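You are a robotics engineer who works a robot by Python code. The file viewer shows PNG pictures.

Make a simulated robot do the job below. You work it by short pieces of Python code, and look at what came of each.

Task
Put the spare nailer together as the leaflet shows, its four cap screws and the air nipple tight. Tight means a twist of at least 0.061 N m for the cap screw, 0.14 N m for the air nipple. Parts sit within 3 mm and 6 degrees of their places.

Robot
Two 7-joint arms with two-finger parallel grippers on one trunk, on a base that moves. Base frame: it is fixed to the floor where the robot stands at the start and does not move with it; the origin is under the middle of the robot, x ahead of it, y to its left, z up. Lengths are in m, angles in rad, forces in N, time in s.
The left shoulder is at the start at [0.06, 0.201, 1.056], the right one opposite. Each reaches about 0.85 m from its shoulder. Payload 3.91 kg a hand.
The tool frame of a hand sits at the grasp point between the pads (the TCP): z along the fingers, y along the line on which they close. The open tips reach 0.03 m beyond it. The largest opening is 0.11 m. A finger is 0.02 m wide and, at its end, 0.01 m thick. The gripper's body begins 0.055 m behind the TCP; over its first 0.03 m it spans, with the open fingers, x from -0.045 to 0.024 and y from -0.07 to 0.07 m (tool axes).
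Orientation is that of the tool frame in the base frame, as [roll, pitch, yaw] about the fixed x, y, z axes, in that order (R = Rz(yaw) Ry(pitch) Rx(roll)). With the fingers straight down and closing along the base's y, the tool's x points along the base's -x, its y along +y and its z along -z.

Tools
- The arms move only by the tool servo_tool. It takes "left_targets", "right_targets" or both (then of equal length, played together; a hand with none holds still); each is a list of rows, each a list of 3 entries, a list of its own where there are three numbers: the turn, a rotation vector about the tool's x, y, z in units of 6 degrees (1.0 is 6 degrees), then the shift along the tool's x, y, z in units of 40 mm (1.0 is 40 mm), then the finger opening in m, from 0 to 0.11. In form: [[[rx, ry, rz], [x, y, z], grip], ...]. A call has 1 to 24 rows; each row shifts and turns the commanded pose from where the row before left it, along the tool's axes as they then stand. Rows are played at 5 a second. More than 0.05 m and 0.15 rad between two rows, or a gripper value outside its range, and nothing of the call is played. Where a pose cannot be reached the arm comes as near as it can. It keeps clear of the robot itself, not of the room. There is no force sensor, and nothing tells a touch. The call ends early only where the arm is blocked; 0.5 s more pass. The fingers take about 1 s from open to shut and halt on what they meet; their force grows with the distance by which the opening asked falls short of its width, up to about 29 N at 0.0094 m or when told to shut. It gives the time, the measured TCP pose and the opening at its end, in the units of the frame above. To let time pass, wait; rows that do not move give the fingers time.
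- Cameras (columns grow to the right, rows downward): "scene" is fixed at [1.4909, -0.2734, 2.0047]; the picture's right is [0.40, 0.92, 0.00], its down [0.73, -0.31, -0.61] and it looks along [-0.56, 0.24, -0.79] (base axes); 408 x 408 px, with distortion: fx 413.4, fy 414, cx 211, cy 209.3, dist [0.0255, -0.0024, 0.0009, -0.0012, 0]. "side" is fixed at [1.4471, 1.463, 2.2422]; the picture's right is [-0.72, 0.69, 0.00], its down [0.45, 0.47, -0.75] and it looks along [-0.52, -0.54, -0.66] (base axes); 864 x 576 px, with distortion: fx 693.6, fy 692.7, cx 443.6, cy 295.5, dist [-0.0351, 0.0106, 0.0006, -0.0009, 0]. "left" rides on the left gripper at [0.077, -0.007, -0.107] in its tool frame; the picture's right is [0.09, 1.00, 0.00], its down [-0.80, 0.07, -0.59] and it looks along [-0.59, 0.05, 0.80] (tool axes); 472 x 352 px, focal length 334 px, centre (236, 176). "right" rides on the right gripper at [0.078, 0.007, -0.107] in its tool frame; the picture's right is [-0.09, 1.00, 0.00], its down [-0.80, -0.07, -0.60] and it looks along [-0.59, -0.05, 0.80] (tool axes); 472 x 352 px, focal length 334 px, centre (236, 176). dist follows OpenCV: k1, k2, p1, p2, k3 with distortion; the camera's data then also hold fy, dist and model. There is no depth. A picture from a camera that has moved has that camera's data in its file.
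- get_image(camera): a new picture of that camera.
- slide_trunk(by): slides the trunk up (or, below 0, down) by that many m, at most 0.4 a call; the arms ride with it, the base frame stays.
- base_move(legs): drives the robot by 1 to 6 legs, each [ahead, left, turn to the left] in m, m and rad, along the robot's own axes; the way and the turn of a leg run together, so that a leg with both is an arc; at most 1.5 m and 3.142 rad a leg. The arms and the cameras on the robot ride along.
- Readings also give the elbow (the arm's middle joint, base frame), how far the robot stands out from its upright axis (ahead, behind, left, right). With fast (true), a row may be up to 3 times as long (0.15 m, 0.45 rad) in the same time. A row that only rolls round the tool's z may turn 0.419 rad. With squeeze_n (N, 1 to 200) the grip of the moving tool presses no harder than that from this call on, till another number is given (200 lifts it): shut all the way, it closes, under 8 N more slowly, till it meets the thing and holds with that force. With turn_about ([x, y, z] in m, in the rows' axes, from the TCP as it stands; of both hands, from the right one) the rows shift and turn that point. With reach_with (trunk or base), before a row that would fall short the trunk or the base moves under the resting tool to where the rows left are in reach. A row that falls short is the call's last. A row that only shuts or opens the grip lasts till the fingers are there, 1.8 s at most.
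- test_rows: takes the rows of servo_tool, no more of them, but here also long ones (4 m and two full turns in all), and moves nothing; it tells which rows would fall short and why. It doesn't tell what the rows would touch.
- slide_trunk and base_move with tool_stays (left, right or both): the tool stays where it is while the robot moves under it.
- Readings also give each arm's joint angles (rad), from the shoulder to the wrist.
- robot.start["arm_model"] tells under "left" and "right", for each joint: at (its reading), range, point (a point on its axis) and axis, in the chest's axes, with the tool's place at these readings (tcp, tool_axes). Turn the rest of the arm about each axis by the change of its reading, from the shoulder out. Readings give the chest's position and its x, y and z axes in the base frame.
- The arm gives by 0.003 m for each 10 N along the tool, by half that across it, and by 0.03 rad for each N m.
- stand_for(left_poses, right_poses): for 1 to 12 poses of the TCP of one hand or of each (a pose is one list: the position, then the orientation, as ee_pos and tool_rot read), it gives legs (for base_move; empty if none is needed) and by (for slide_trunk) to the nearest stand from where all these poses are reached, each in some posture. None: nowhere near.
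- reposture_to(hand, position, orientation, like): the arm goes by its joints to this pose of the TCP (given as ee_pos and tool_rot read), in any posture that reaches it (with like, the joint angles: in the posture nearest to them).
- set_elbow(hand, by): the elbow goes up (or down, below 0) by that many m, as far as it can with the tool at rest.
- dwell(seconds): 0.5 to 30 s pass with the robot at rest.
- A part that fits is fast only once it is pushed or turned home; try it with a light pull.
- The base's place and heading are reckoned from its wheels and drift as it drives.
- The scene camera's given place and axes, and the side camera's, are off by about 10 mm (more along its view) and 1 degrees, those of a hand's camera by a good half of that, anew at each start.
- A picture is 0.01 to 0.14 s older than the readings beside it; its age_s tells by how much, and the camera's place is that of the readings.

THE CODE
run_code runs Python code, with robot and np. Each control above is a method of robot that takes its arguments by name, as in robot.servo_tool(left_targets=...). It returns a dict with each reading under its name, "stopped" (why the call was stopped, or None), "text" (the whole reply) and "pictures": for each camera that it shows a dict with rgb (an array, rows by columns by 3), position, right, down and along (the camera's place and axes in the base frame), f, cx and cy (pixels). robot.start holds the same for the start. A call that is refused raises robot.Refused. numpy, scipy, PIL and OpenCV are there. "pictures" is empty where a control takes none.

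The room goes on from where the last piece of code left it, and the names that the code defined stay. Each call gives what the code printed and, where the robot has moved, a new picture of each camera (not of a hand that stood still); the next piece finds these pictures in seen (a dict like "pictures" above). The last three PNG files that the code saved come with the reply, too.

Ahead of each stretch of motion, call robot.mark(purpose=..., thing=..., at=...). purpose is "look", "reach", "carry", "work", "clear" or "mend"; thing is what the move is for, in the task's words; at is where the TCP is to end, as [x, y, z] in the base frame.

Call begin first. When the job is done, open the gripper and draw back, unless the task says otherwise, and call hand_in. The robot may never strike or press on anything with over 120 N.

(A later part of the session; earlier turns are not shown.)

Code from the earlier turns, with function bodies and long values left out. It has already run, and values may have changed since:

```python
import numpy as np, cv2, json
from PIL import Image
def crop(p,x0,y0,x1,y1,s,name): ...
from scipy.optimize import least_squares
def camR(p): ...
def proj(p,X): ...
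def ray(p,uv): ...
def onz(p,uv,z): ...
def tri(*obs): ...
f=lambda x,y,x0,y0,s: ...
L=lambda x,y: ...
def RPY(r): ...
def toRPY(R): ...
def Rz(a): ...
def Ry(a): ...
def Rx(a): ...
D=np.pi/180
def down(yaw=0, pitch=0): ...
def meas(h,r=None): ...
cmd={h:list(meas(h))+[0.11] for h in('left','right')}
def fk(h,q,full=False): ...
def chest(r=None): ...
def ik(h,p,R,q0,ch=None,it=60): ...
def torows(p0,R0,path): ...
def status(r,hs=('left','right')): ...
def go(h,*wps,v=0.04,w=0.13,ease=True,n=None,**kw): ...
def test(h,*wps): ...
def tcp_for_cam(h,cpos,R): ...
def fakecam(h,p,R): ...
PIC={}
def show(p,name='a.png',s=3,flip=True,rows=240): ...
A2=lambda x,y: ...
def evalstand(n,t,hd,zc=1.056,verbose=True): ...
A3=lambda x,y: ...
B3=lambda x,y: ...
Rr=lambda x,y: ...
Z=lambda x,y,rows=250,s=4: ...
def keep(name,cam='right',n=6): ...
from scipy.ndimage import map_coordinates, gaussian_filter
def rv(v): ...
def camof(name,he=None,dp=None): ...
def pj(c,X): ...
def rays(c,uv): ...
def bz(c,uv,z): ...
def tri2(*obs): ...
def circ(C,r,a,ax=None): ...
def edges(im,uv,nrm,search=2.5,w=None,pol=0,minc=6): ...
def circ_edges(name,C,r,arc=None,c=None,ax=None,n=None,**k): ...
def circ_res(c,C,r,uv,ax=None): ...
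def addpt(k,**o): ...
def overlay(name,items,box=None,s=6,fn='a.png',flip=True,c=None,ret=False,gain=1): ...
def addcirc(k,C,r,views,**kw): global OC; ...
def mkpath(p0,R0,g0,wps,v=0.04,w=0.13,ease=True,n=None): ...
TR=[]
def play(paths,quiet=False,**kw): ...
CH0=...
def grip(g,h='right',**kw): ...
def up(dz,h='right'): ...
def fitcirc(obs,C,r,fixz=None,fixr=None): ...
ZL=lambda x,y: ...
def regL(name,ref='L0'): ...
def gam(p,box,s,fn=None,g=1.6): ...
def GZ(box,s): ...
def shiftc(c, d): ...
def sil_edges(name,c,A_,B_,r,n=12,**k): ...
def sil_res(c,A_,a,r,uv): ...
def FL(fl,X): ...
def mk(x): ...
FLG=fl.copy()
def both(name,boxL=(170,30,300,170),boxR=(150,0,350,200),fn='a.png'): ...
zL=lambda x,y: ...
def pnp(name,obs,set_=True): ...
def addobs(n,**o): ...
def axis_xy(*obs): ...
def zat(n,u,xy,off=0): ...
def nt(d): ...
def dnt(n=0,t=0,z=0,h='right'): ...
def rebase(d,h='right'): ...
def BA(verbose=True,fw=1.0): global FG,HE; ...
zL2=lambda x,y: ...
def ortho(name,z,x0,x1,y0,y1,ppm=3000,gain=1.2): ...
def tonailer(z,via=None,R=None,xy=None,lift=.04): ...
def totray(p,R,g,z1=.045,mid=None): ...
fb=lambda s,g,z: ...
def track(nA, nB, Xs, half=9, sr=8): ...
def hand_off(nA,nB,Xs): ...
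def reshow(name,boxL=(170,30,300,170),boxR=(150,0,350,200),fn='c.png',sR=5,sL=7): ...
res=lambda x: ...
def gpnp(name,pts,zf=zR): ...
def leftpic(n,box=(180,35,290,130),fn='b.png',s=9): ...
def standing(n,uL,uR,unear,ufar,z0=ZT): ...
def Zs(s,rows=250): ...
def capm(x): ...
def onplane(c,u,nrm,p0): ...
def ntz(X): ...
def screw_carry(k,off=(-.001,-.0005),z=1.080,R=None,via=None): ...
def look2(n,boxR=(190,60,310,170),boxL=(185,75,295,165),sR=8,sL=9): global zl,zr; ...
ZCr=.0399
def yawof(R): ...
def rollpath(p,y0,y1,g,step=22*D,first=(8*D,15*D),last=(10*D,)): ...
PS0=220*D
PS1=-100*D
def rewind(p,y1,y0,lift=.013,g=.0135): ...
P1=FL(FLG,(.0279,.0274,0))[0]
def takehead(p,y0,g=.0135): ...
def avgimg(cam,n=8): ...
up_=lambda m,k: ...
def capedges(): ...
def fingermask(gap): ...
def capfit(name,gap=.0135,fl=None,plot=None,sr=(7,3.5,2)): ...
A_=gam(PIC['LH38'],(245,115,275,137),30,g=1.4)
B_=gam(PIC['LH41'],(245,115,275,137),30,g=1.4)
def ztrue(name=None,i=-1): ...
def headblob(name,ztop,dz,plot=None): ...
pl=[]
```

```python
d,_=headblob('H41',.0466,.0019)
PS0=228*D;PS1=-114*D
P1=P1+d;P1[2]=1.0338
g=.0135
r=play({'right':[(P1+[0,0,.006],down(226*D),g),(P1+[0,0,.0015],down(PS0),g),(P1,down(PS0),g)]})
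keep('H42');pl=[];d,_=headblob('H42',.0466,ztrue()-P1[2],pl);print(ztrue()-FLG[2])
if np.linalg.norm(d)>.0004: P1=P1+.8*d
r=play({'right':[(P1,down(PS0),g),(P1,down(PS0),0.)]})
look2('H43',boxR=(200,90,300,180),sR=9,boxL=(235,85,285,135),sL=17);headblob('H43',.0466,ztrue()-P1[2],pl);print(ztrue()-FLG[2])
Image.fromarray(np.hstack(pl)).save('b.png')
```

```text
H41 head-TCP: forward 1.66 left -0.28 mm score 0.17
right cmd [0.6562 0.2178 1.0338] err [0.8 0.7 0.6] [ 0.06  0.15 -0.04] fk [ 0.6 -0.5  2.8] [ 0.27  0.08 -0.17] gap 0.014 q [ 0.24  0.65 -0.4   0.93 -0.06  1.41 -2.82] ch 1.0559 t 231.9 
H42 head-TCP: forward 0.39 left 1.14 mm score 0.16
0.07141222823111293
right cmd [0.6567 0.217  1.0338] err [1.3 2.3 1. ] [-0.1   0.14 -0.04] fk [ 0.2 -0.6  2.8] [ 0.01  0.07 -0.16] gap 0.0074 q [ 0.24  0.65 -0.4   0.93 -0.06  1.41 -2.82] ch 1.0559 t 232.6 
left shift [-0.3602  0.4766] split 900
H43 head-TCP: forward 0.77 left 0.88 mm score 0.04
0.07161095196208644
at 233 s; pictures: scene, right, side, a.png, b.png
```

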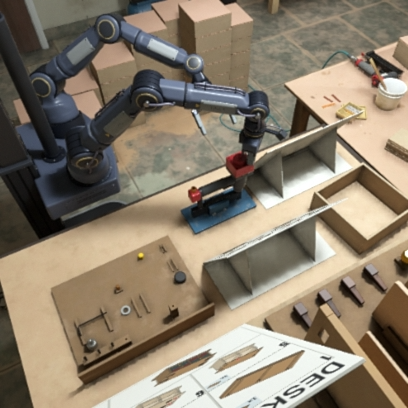

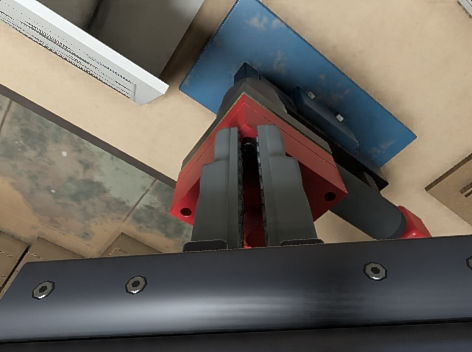

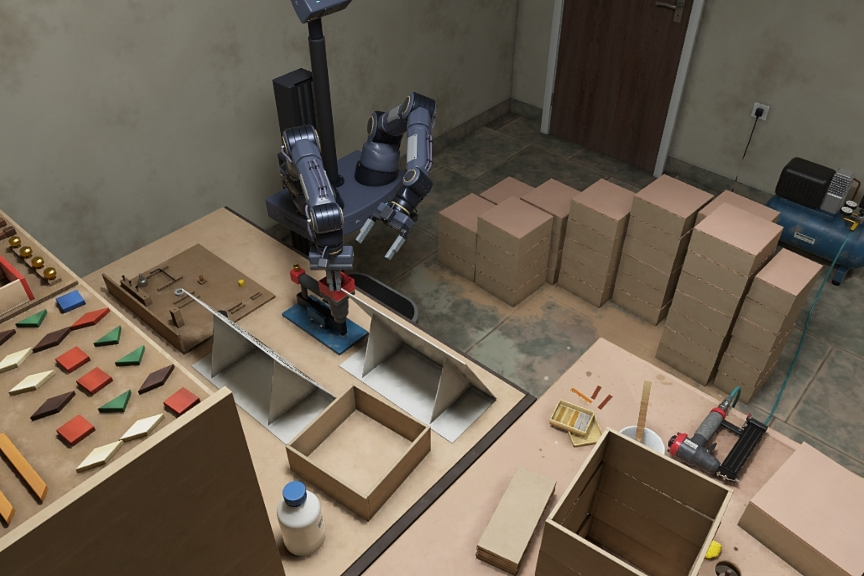

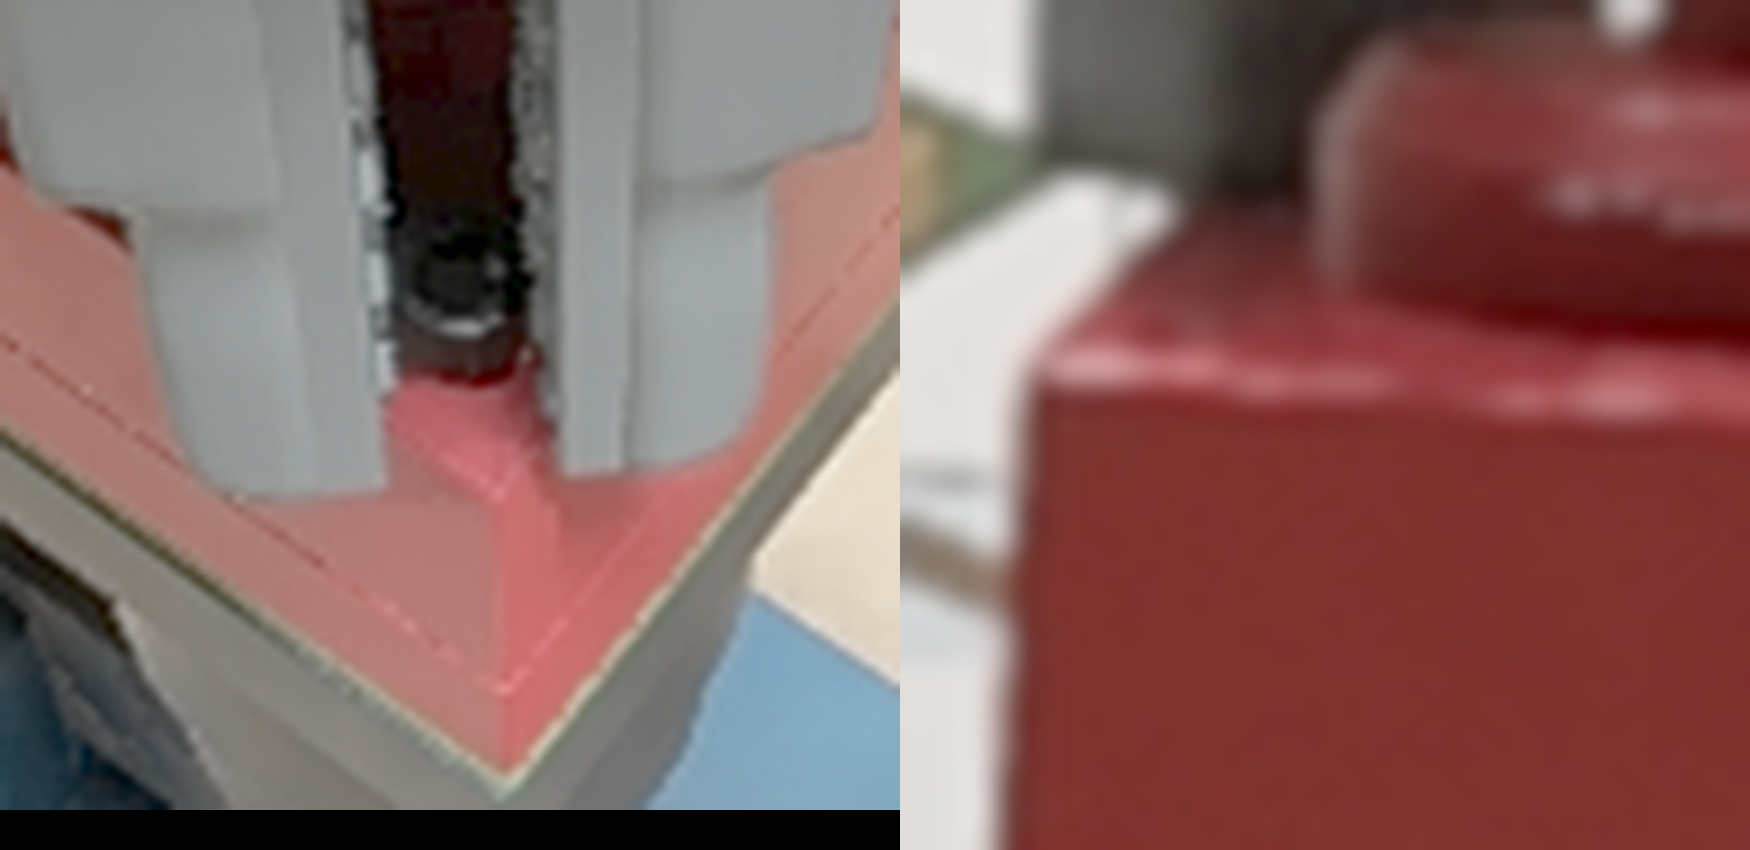

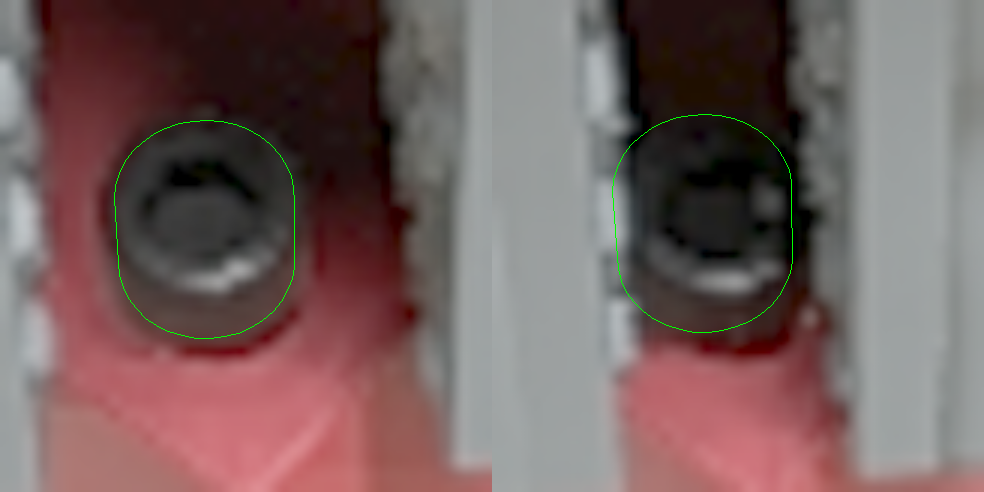

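```python
robot.mark(purpose='look',thing='cap screw grip (slip check)',at=list(P1-[0,0,.0065]))
r=go('right',(P1-[0,0,.0065],None),v=.003)
look2('H44',boxR=(200,90,300,180),sR=9,boxL=(235,85,285,135),sL=17);print(ztrue()-FLG[2])
A_=gam(PIC['H43'],(215,100,285,170),13,g=2.2);B_=gam(PIC['H44'],(215,100,285,170),13,g=2.2)
Image.fromarray(np.hstack([A_,B_])).save('b.png')
def shiftof(nA,nB,box):
    x0,y0,x1,y1=box;a=cv2.cvtColor(PIC[nA]['rgb'],cv2.COLOR_RGB2GRAY).astype(np.float32);b=cv2.cvtColor(PIC[nB]['rgb'],cv2.COLOR_RGB2GRAY).astype(np.float32)
    W=np.float32([[1,0,x0],[0,1,y0]]);cc,W=cv2.findTransformECC(a[y0:y1,x0:x1].copy(),b,W,cv2.MOTION_TRANSLATION,(3,100,1e-6),None,1)
    return np.round(W[:,2]-[x0,y0],2),round(cc,3)
print('cap corner',shiftof('H43','H44',(225,85,265,118)),'cap left',shiftof('H43','H44',(168,180,196,222)),'cap right',shiftof('H43','H44',(320,170,350,210)),'head',shiftof('H43','H44',(244,134,255,152)))
print('L finger',shiftof('LH43','LH44',(268,122,282,134)),'L cap',shiftof('LH43','LH44',(262,100,282,118)))
```

```text
right cmd [0.6567 0.217  1.0273] err [1.3 2.1 7.4] [ 0.11 -0.05 -0.22] fk [1.3 0.1 8.6] [ 0.36 -0.04 -0.23] gap 0.0074 q [ 0.25  0.65 -0.4   0.93 -0.06  1.4  -2.82] ch 1.0561 t 233.5 
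left shift [-0.3597  0.2583] split 900
0.07129714197235448
cap corner (array([0.31, 0.41]), 0.954) cap left (array([-0.01,  0.32]), 0.985) cap right (array([0.18, 0.37]), 0.994) head (array([-0.05,  0.02]), 0.997)
L finger (array([ 0.14, -0.2 ]), 0.998) L cap (array([ 0.14, -0.17]), 0.992)
at 234 s; pictures: scene, side, a.png, b.png
```

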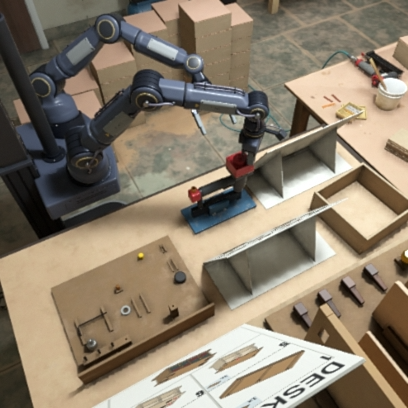

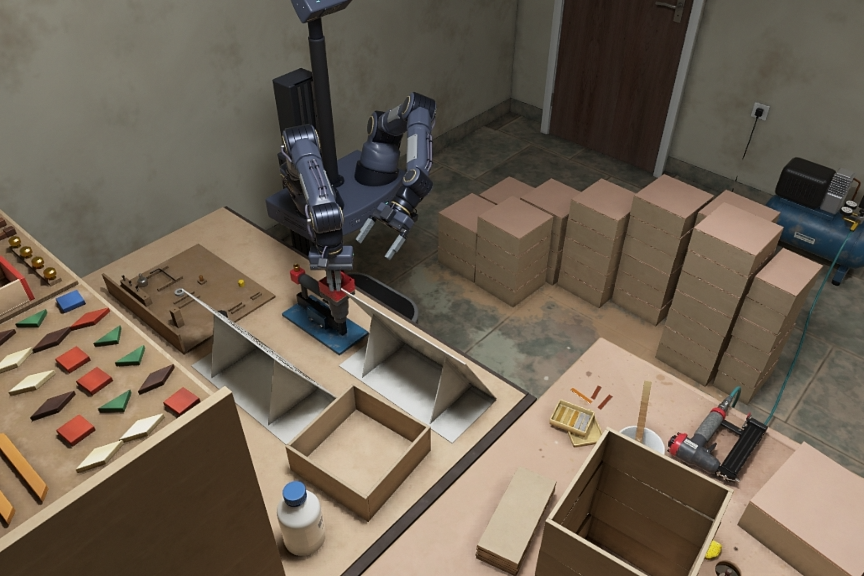

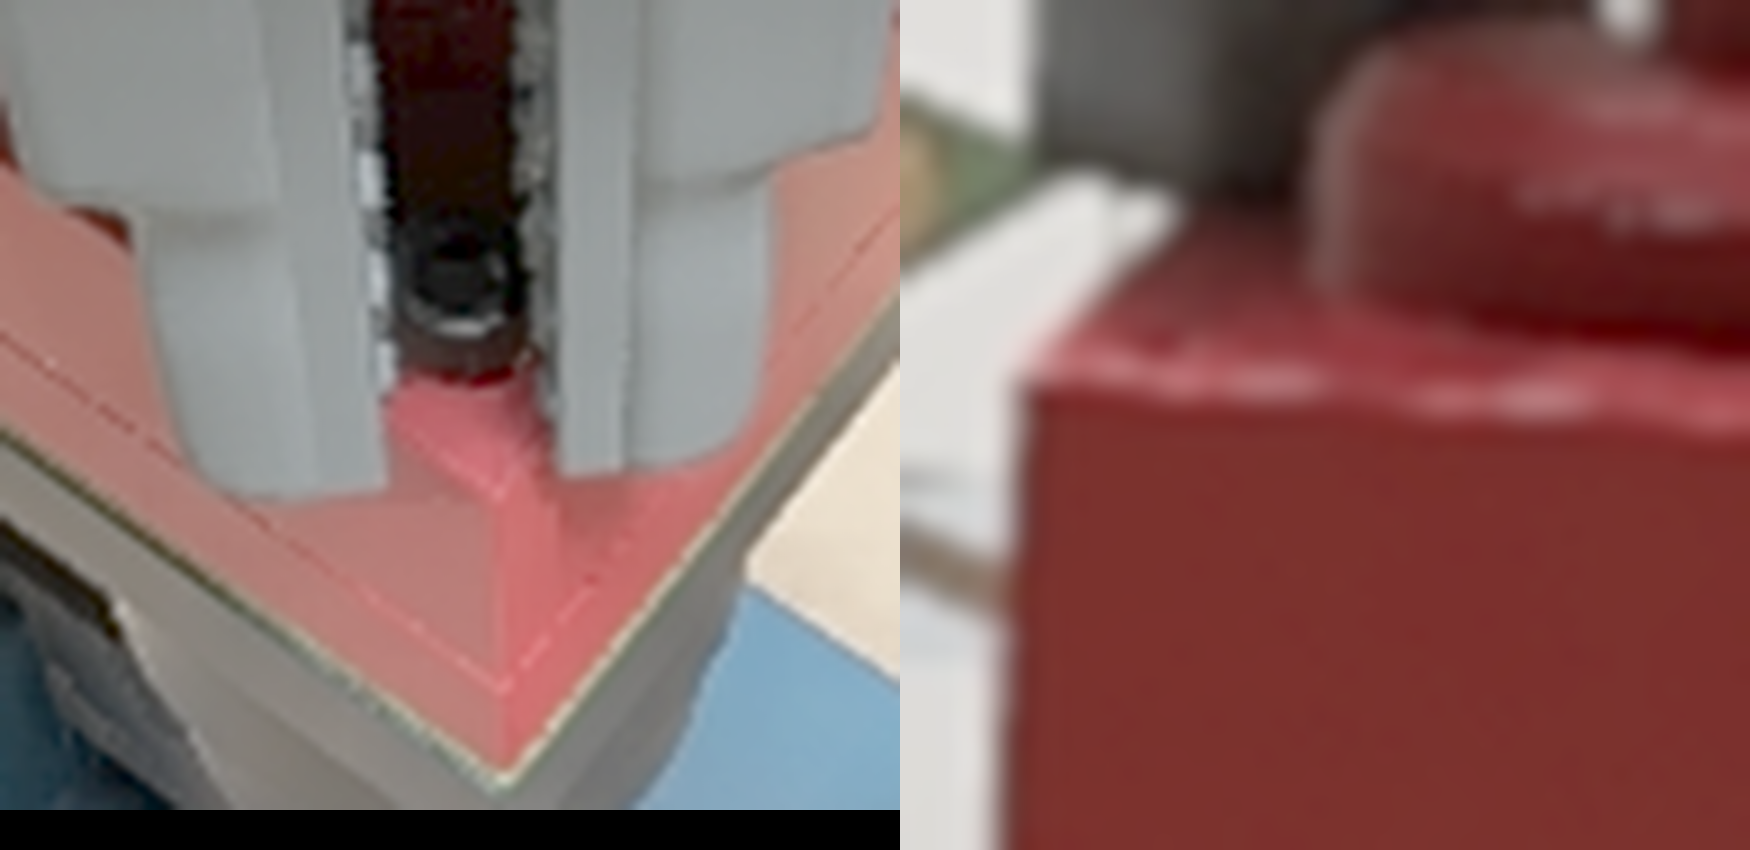

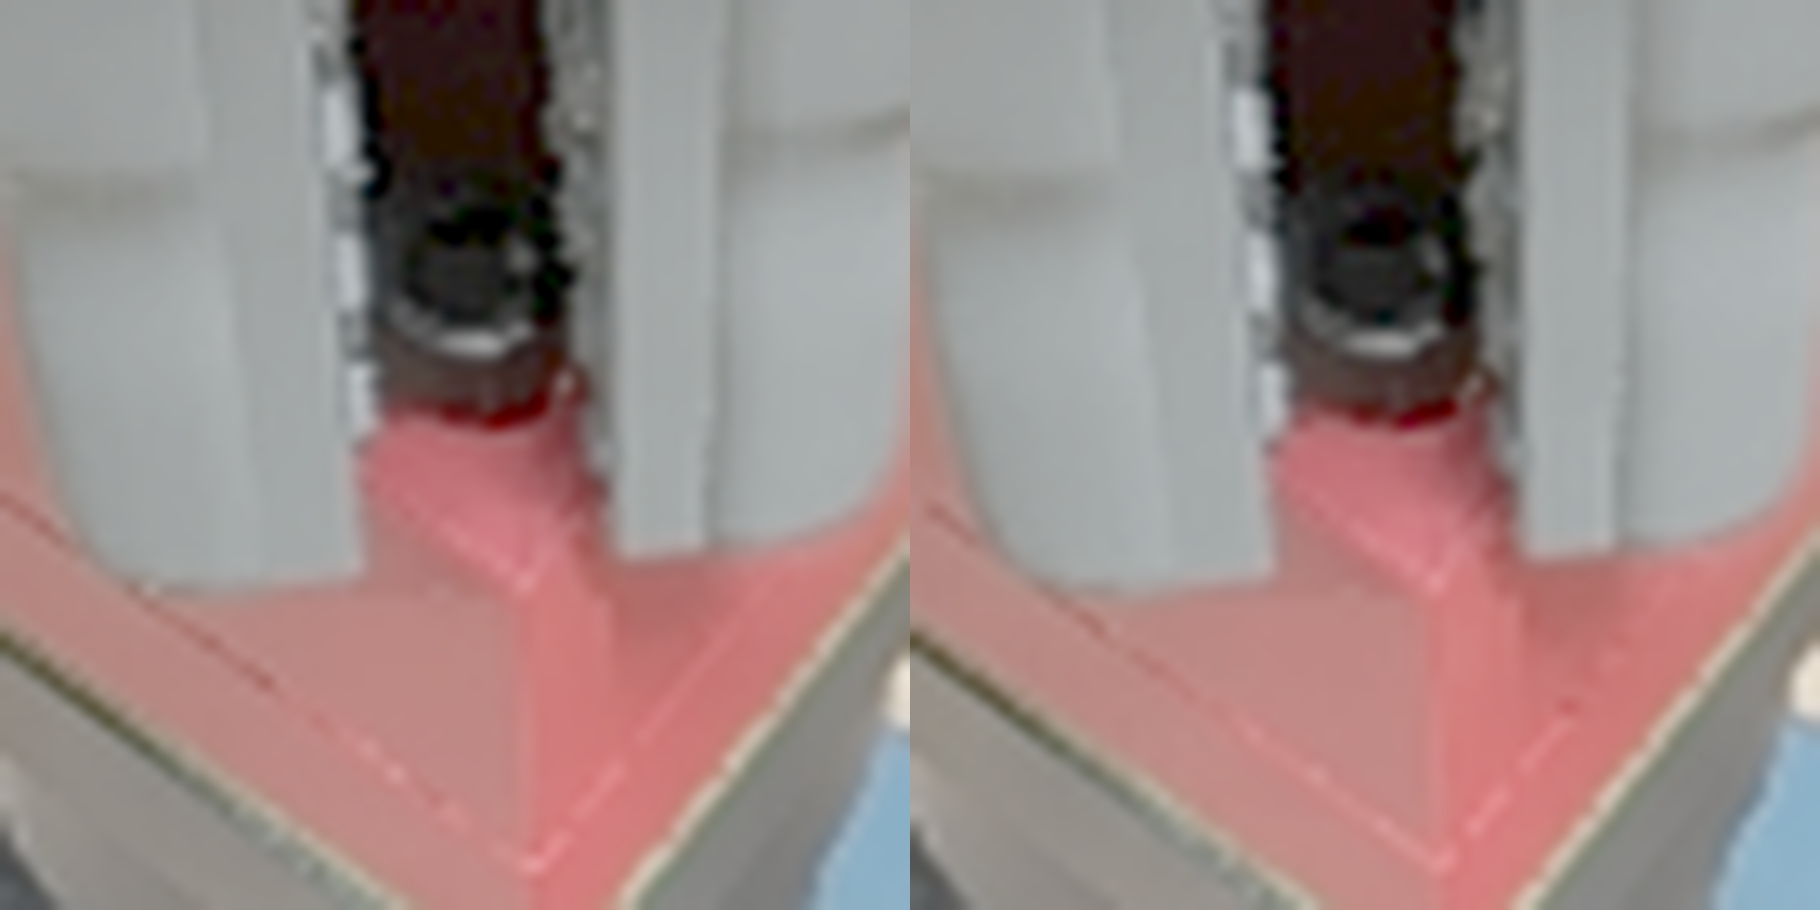

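```python
robot.mark(purpose='work',thing='cap screw',at=list(P1))
def headrow(name,u0=262,v0=(120,136)):
    g=cv2.cvtColor(PIC[name]['rgb'],cv2.COLOR_RGB2GRAY).astype(float)
    return g[v0[0]:v0[1],u0-6:u0+8][::-1,::-1].astype(int)
P1[2]=1.034
r=play({'right':[(P1-[0,0,.002],down(PS0),0.),(P1,down(PS0-3*D),0.)]+rollpath(P1,PS0-3*D,PS1,0.,step=22.5*D)})
keep('H45');pl=[];headblob('H45',.046,ztrue()-P1[2],pl)
r=play({'right':rewind(P1,PS1,PS0)})
look2('H46',boxR=(200,90,300,180),sR=9,boxL=(235,85,285,135),sL=17);d,_=headblob('H46',.046,ztrue()-cmd['right'][0][2],pl)
print(headrow('LH46'))
print('cap',shiftof('LH41','LH46',(262,70,282,110)),'port',shiftof('LH41','LH46',(15,30,55,65)))
Image.fromarray(np.hstack(pl)).save('b.png')
```

```text
right cmd [0.6567 0.217  1.034 ] err [ 2.  -0.2  1.8] [ 0.19  0.01 -0.45] fk [ 1.1 -1.1  2.6] [ 0.37 -0.08 -0.42] gap 0.0069 q [-0.08  0.97 -1.49  0.94  0.82  1.56  2.75] ch 1.0574 t 237.8 
H45 head-TCP: forward 0.89 left -0.65 mm score 0.07
right cmd [0.6567 0.217  1.047 ] err [1.2 0.9 2.7] [-0.19  0.22 -0.1 ] fk [ 0.4 -1.3  1.8] [0.09 0.27 0.01] gap 0.0139 q [ 0.23  0.65 -0.43  0.9  -0.04  1.44 -2.84] ch 1.0576 t 242.3 
left shift [-0.4781  0.5652] split 900
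H46 head-TCP: forward 0.48 left -0.28 mm score 0.18
[[205 211 207 203 203 205 207 207 207 207 212 215 213 201]
 [207 212 212 212 213 213 215 215 216 216 214 205 188 151]
 [204 209 209 209 208 208 209 210 210 206 198 165 127  91]
 [204 209 207 207 209 211 214 216 209 184 167 133  87  61]
 [203 209 208 209 210 207 205 206 195 159 139 110  74  56]
 [203 208 207 211 207 170 135 128 124 118 117  88  59  50]
 [205 208 208 214 205 135  57  33  41  58  72  63  52  45]
 [207 207 208 216 207 128  33   0   1  19  43  53  51  43]
 [208 208 209 217 209 129  34   0   2  28  52  53  46  41]
 [209 210 213 221 210 131  36   1   4  33  57  52  40  37]
 [212 210 203 206 193 122  42   6   4  34  59  53  41  36]
 [211 187 148 132 123  84  42  18   8  38  64  55  42  37]
 [189 137  86  67  65  58  46  33  25  41  62  54  41  35]
 [144  86  63  62  62  59  55  48  42  48  59  50  38  34]
 [ 96  65  64  66  64  60  57  53  49  53  59  49  37  32]
 [ 71  65  66  65  62  58  55  53  52  57  58  48  37  31]]
cap (array([-0.16,  0.11]), 0.994) port (array([-0.11,  0.14]), 0.997)
at 242 s; pictures: scene, right, side, a.png, b.png
```

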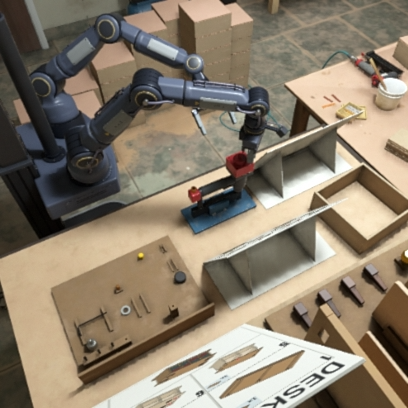

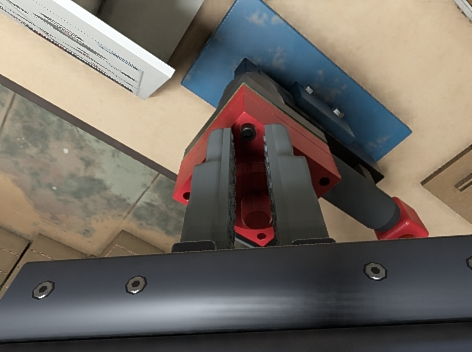

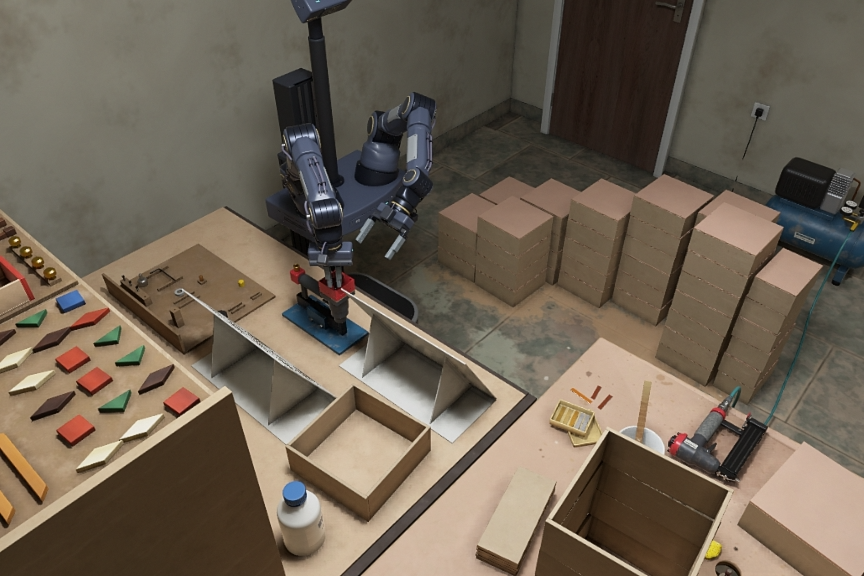

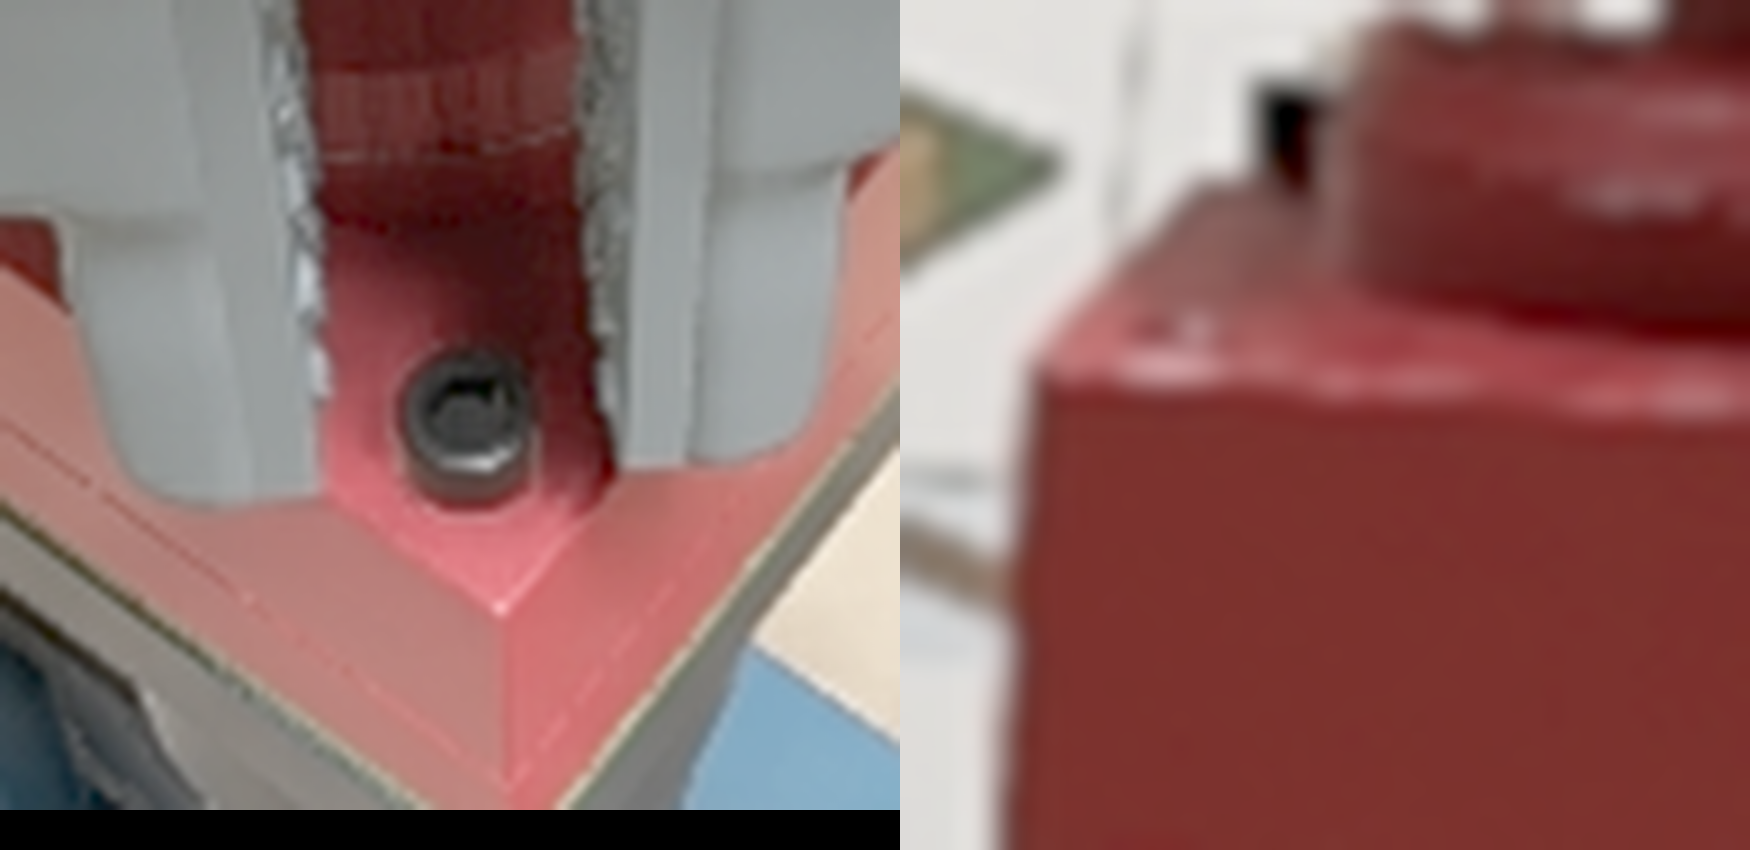

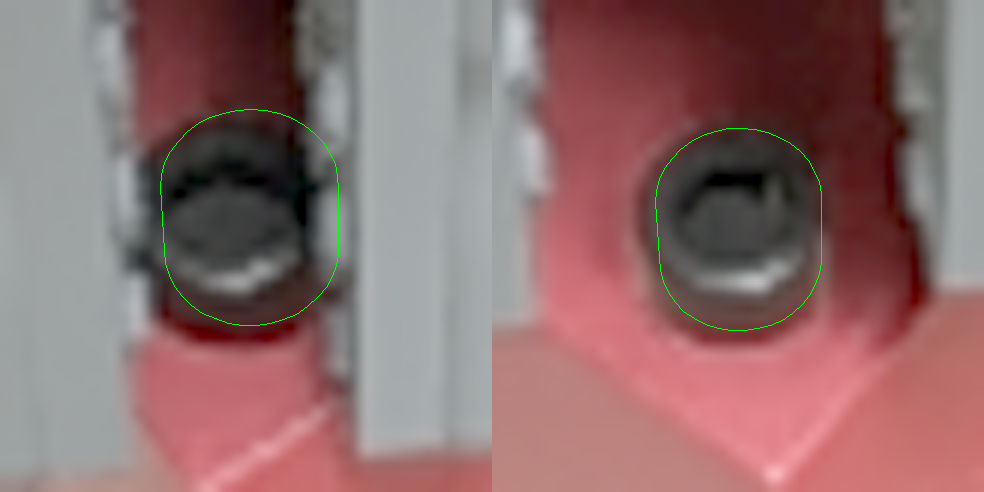

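```python
NS=[0]
def regrip(P,ztop,y0=None,descend=True,g=.0135,pl=None):
    y0=PS0 if y0 is None else y0
    if descend: play({'right':[(P+[0,0,.006],down(y0),g),(P+[0,0,.0015],down(y0),g),(P,down(y0),g)]},quiet=True)
    NS[0]+=1;n='R%d'%NS[0];keep(n,n=4);zt=ztrue();d,sc_=headblob(n,ztop,zt-P[2],pl);print('  tips over cap %.1f'%((zt-FLG[2]-.0303-ZCr)*1e3))
    assert sc_>.08 and np.linalg.norm(d)<.003
    if np.linalg.norm(d)>.0004: P=P+.8*d
    return P
def stroke(P,y0=None,y1=None,g=.0135):
    y0=PS0 if y0 is None else y0;y1=PS1 if y1 is None else y1
    r=play({'right':[(P,down(y0),g),(P,down(y0),0.)]+rollpath(P,y0,y1,0.,step=22.5*D)})
    keep('E%d'%NS[0],n=6);return r
P1=P1+.7*d;pl=[]
P1=regrip(P1,.046,pl=pl);r=stroke(P1);headblob('E%d'%NS[0],.0453,ztrue()-P1[2],pl)
r=play({'right':rewind(P1,PS1,PS0)})
look2('H47',boxR=(200,90,300,180),sR=9,boxL=(235,85,285,135),sL=17);d,_=headblob('H47',.0453,ztrue()-cmd['right'][0][2],pl)
print(headrow('LH47'))
print('cap',shiftof('LH41','LH47',(262,70,282,110)),'port',shiftof('LH41','LH47',(15,30,55,65)))
Image.fromarray(np.hstack(pl)).save('b.png')
```

```text
R1 head-TCP: forward 0.04 left -0.60 mm score 0.14
  tips over cap 1.9
right cmd [0.656  0.2172 1.034 ] err [3.6 1.2 2.1] [ 0.28 -0.35 -0.34] fk [ 1.7 -0.7  4.1] [ 0.44 -0.36 -0.43] gap 0.0071 q [-0.08  0.98 -1.5   0.94  0.83  1.57  2.75] ch 1.0548 t 247.7 
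E1 head-TCP: forward 0.38 left -0.61 mm score 0.06
right cmd [0.656  0.2172 1.047 ] err [1.7 1.  1.3] [-0.11  0.05  0.01] fk [ 0.4 -0.1  2.4] [ 0.18 -0.02  0.04] gap 0.0139 q [ 0.22  0.65 -0.45  0.9  -0.03  1.44 -2.84] ch 1.0573 t 252.3 
left shift [-0.4651  0.4711] split 900
H47 head-TCP: forward -0.07 left 0.92 mm score 0.17
[[202 210 208 207 204 201 201 199 200 205 208 210 211 200]
 [203 208 208 208 209 210 210 209 209 209 208 202 190 153]
 [201 206 205 205 206 205 205 206 206 204 196 167 131  94]
 [200 206 205 204 205 206 206 207 202 182 165 133  88  62]
 [200 207 204 205 207 209 212 214 202 158 134 109  74  57]
 [200 206 204 206 207 202 201 203 190 149 128  99  67  52]
 [202 205 204 209 202 157 127 127 126 112 105  82  57  45]
 [204 205 205 211 202 127  48  36  46  56  67  62  50  42]
 [205 205 206 214 206 127  32   0   4  31  54  53  44  40]
 [206 206 209 219 210 129  33   0   2  32  56  51  39  35]
 [209 208 202 205 193 119  31   0   3  32  56  51  39  34]
 [210 194 155 134 123  75  23   5   6  32  55  51  40  34]
 [195 150  96  66  60  46  33  26  22  39  59  51  39  34]
 [152  96  62  56  55  49  45  43  40  46  58  49  36  32]
 [ 98  64  58  61  56  51  49  47  45  48  56  47  35  31]
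 [ 66  60  61  59  56  51  48  47  46  49  54  46  35  30]]
cap (array([-0.22,  0.09]), 0.995) port (array([-0.14,  0.08]), 0.998)
at 252 s; pictures: scene, side, a.png, b.png
```

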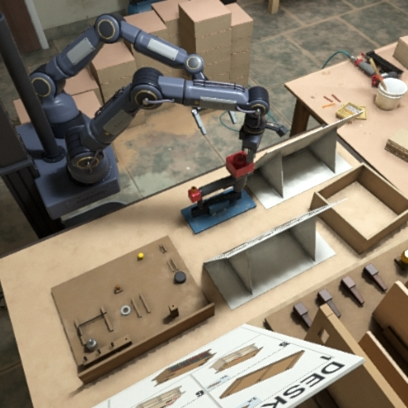

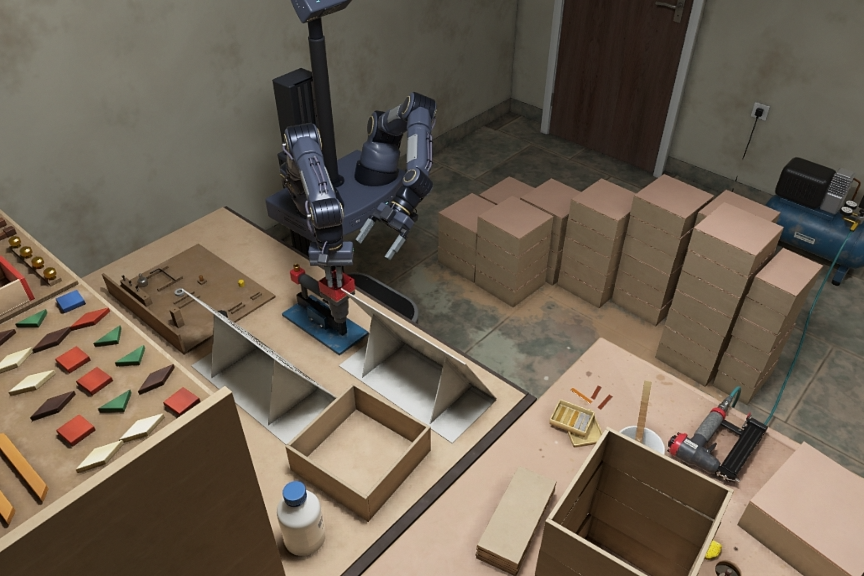

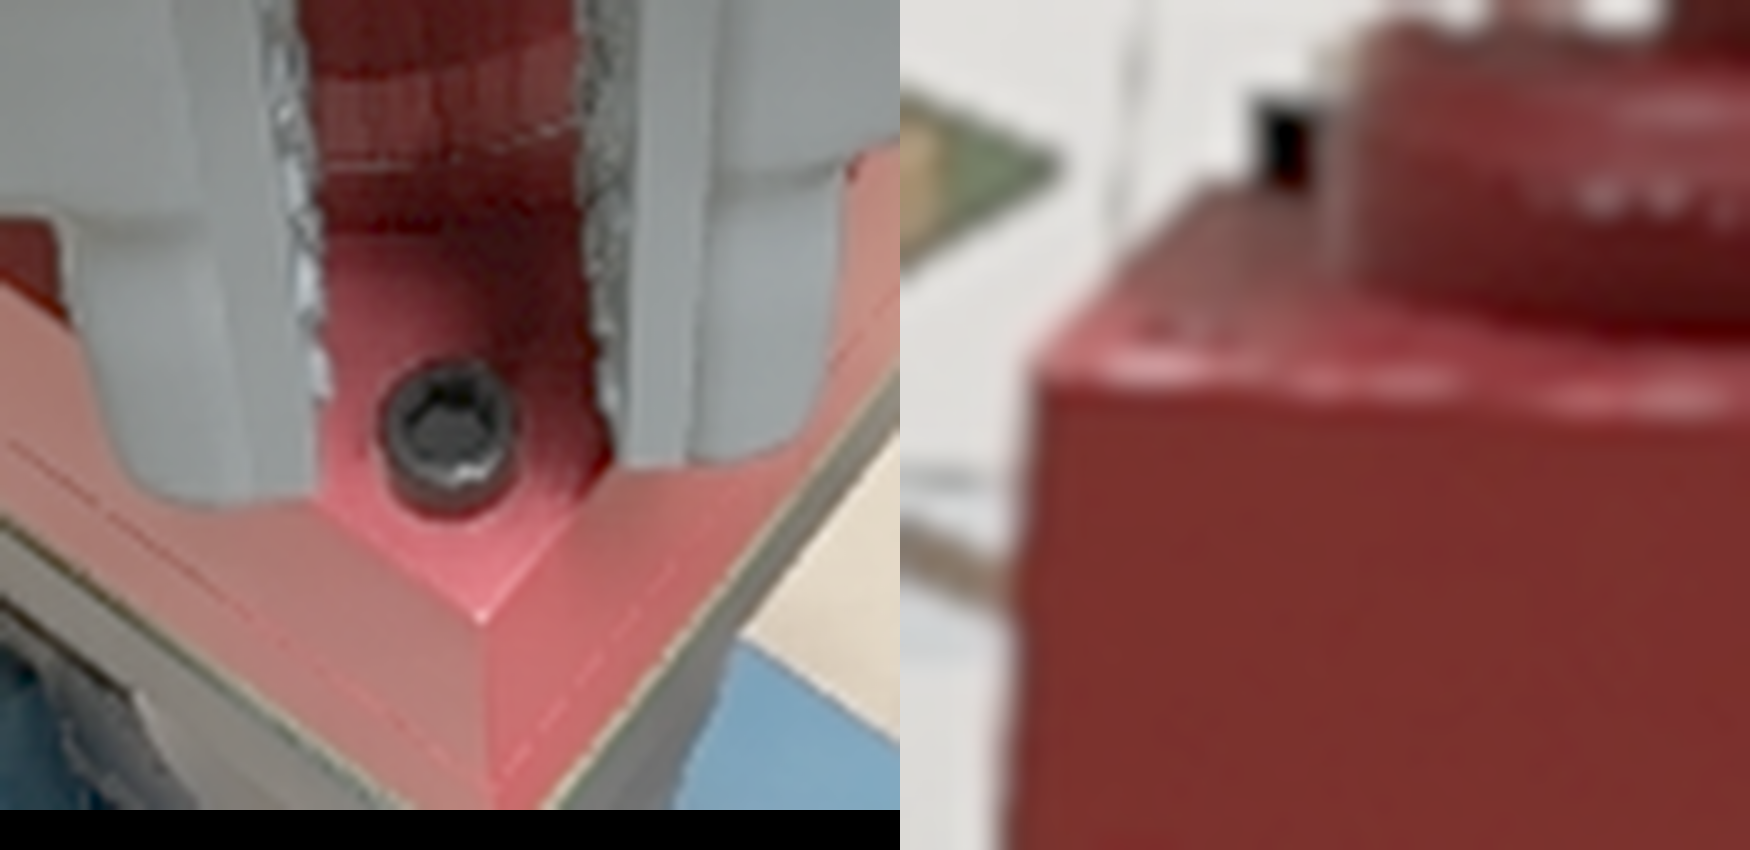

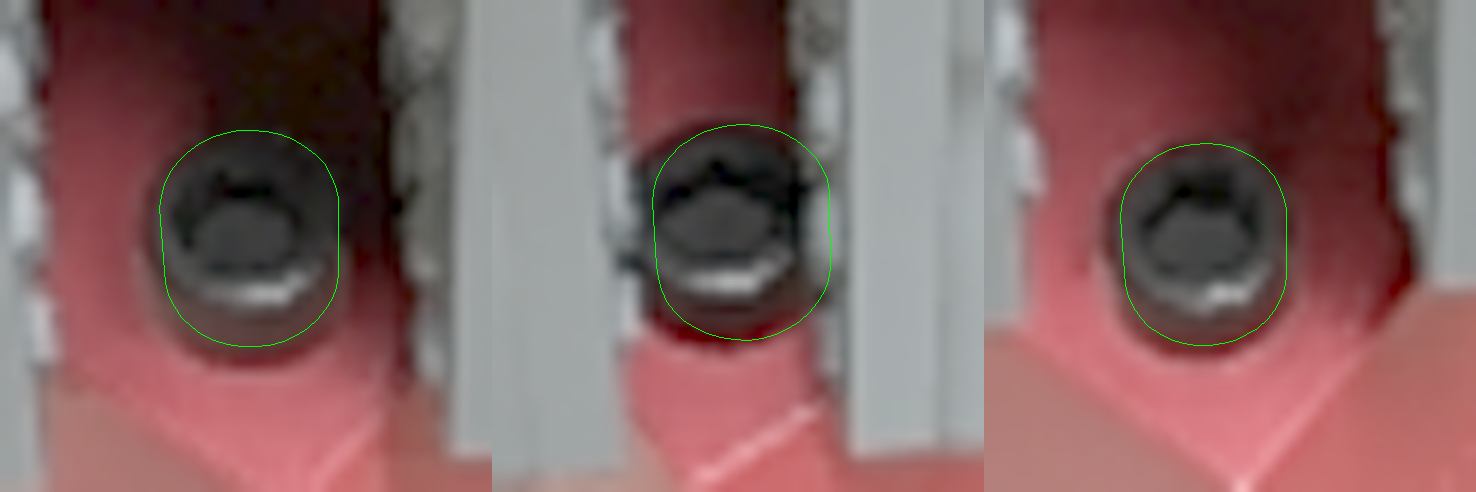

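```python
def stroke2(P,y0=None,y1=None,g=.0135,tail=(15,15)):
    y0=PS0 if y0 is None else y0;y1=PS1 if y1 is None else y1;ym=y1+sum(tail)*D
    r=play({'right':[(P,down(y0),g),(P,down(y0),0.)]+rollpath(P,y0,ym,0.,step=22.5*D)},quiet=True)
    ims=[gam(keep('E%d'%NS[0],n=16),(234,132,264,162),20,g=2.2)]
    for i,a in enumerate(tail):
        ym-=a*D;r=play({'right':[(P,down(ym),0.)]},quiet=i<len(tail)-1)
        ims.append(gam(keep('E%d_%d'%(NS[0],i),n=16),(234,132,264,162),20,g=2.2))
    Image.fromarray(np.hstack(ims)).save('c.png');return r
P1=P1+.7*d;P1[2]=1.0335;pl=[]
P1=regrip(P1,.0453,pl=pl);r=stroke2(P1)
```

```text
R2 head-TCP: forward 0.91 left -0.16 mm score 0.15
  tips over cap 2.4
right cmd [0.6559 0.2163 1.0335] err [3.  2.4 1.8] [ 0.41 -0.35 -0.34] fk [ 1.2 -0.1  3.7] [ 0.44 -0.42 -0.21] gap 0.0072 q [-0.08  0.99 -1.53  0.94  0.86  1.57  2.73] ch 1.0563 t 258.6
at 259 s; pictures: scene, right, side, c.png
```

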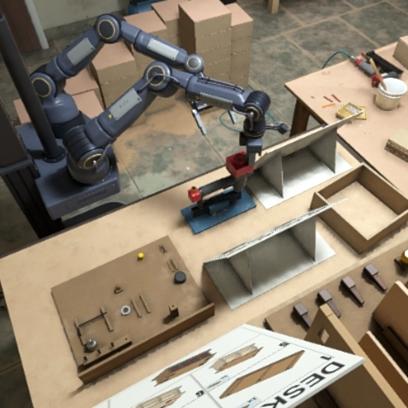

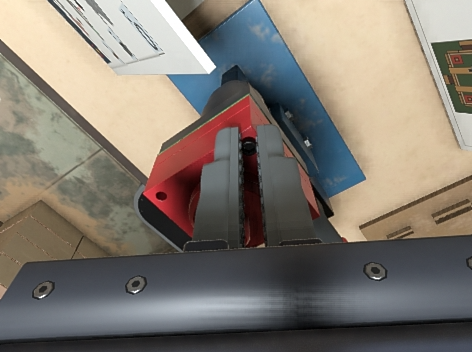

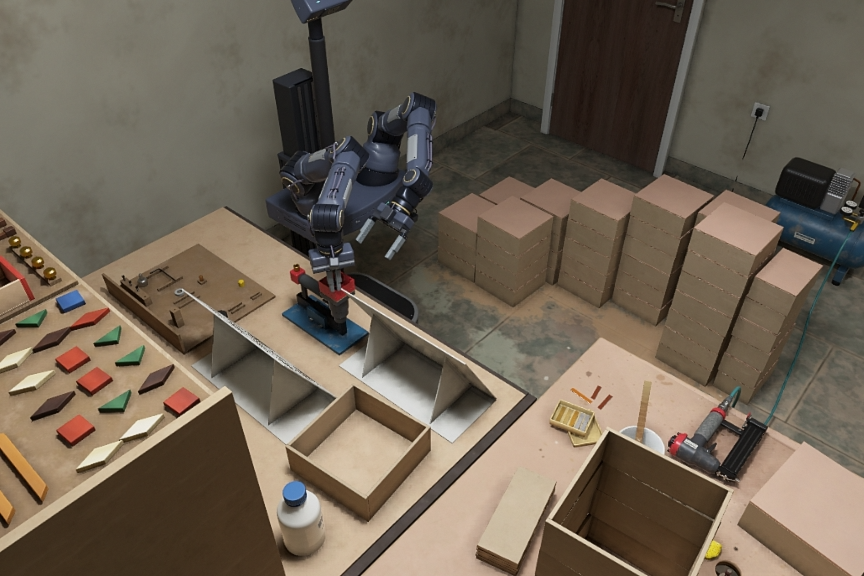

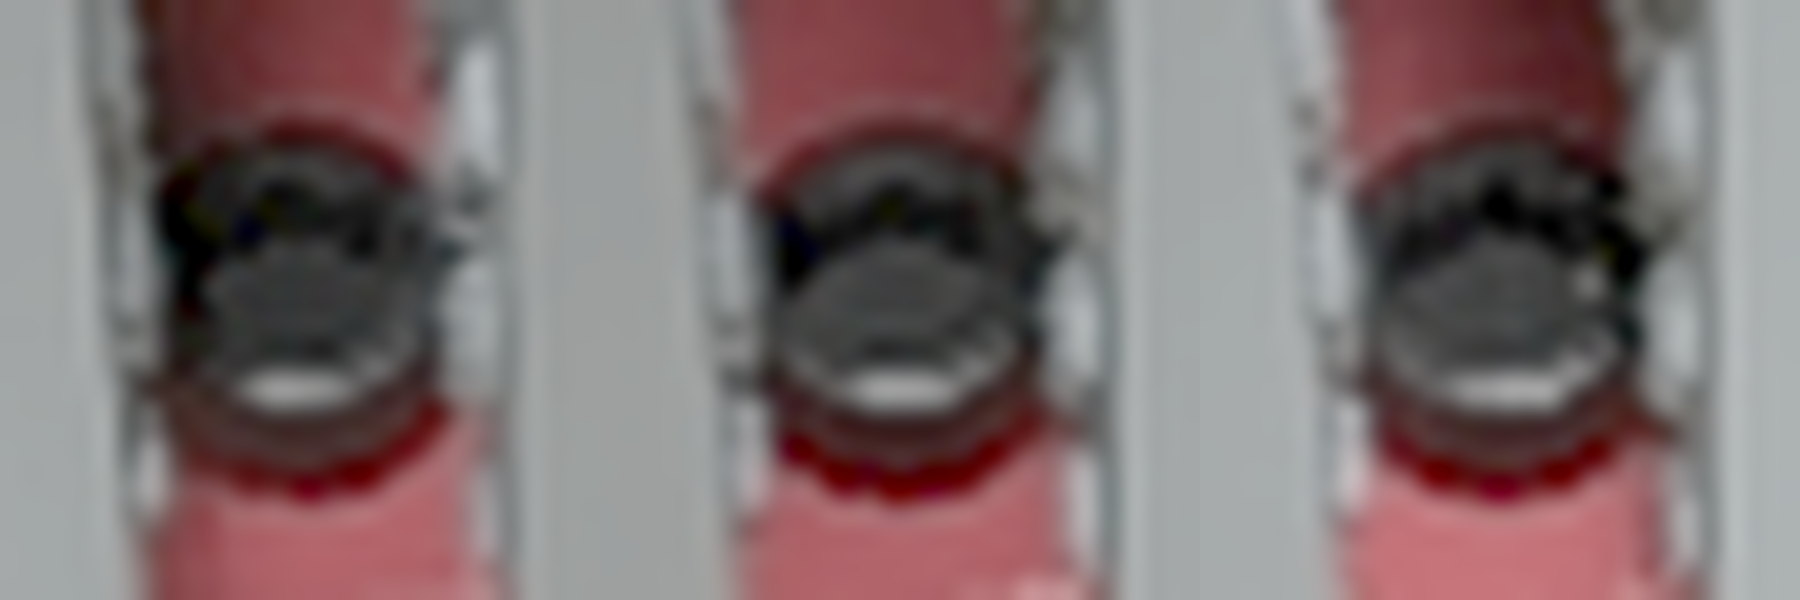

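```python
pl=[]
r=play({'right':rewind(P1,PS1,PS0)})
look2('H48',boxR=(200,90,300,180),sR=9,boxL=(235,85,285,135),sL=17);d,_=headblob('H48',.0447,ztrue()-cmd['right'][0][2],pl)
print(headrow('LH48'))
print('cap',shiftof('LH41','LH48',(262,70,282,110)),'port',shiftof('LH41','LH48',(15,30,55,65)))
```

```text
right cmd [0.6559 0.2163 1.0465] err [1.  0.8 2.4] [-0.02 -0.03  0.24] fk [ 0.3 -1.   2.6] [0.18 0.01 0.26] gap 0.0136 q [ 0.19  0.65 -0.5   0.91  0.    1.44 -2.86] ch 1.0566 t 263.2 
left shift [-0.6544  0.2749] split 900
H48 head-TCP: forward -0.78 left 0.08 mm score 0.16
[[118 117 115 113 101  83  64  57  56  77 143 203 211 195]
 [189 192 191 188 175 157 141 136 136 145 175 199 193 165]
 [204 209 208 208 204 201 198 199 199 198 193 175 139 103]
 [200 206 205 204 205 206 207 209 208 190 167 143  98  65]
 [198 205 203 203 202 203 204 207 197 155 131 115  82  63]
 [198 204 202 203 203 205 209 212 199 149 128 105  76  63]
 [199 204 202 203 204 200 198 200 188 148 133 105  74  58]
 [201 203 202 205 199 165 132 126 122 110 119  96  66  52]
 [202 203 203 208 199 137  64  38  44  60  86  76  57  48]
 [203 203 205 213 203 129  39   0   7  43  73  66  51  44]
 [205 205 201 203 192 118  30   0   4  43  72  64  49  42]
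 [207 194 166 148 132  79  19   3   6  39  67  62  48  40]
 [196 161 112  83  71  45  25  21  19  39  63  58  45  39]
 [163 109  69  58  56  47  42  40  36  46  63  55  42  36]
 [118  69  57  58  55  50  47  45  42  51  65  55  39  33]
 [ 77  58  57  56  54  50  47  45  43  51  63  52  38  31]]
cap (array([-0.4 , -0.11]), 0.995) port (array([-0.34, -0.1 ]), 0.998)
at 263 s; pictures: scene, right, side, a.png
```

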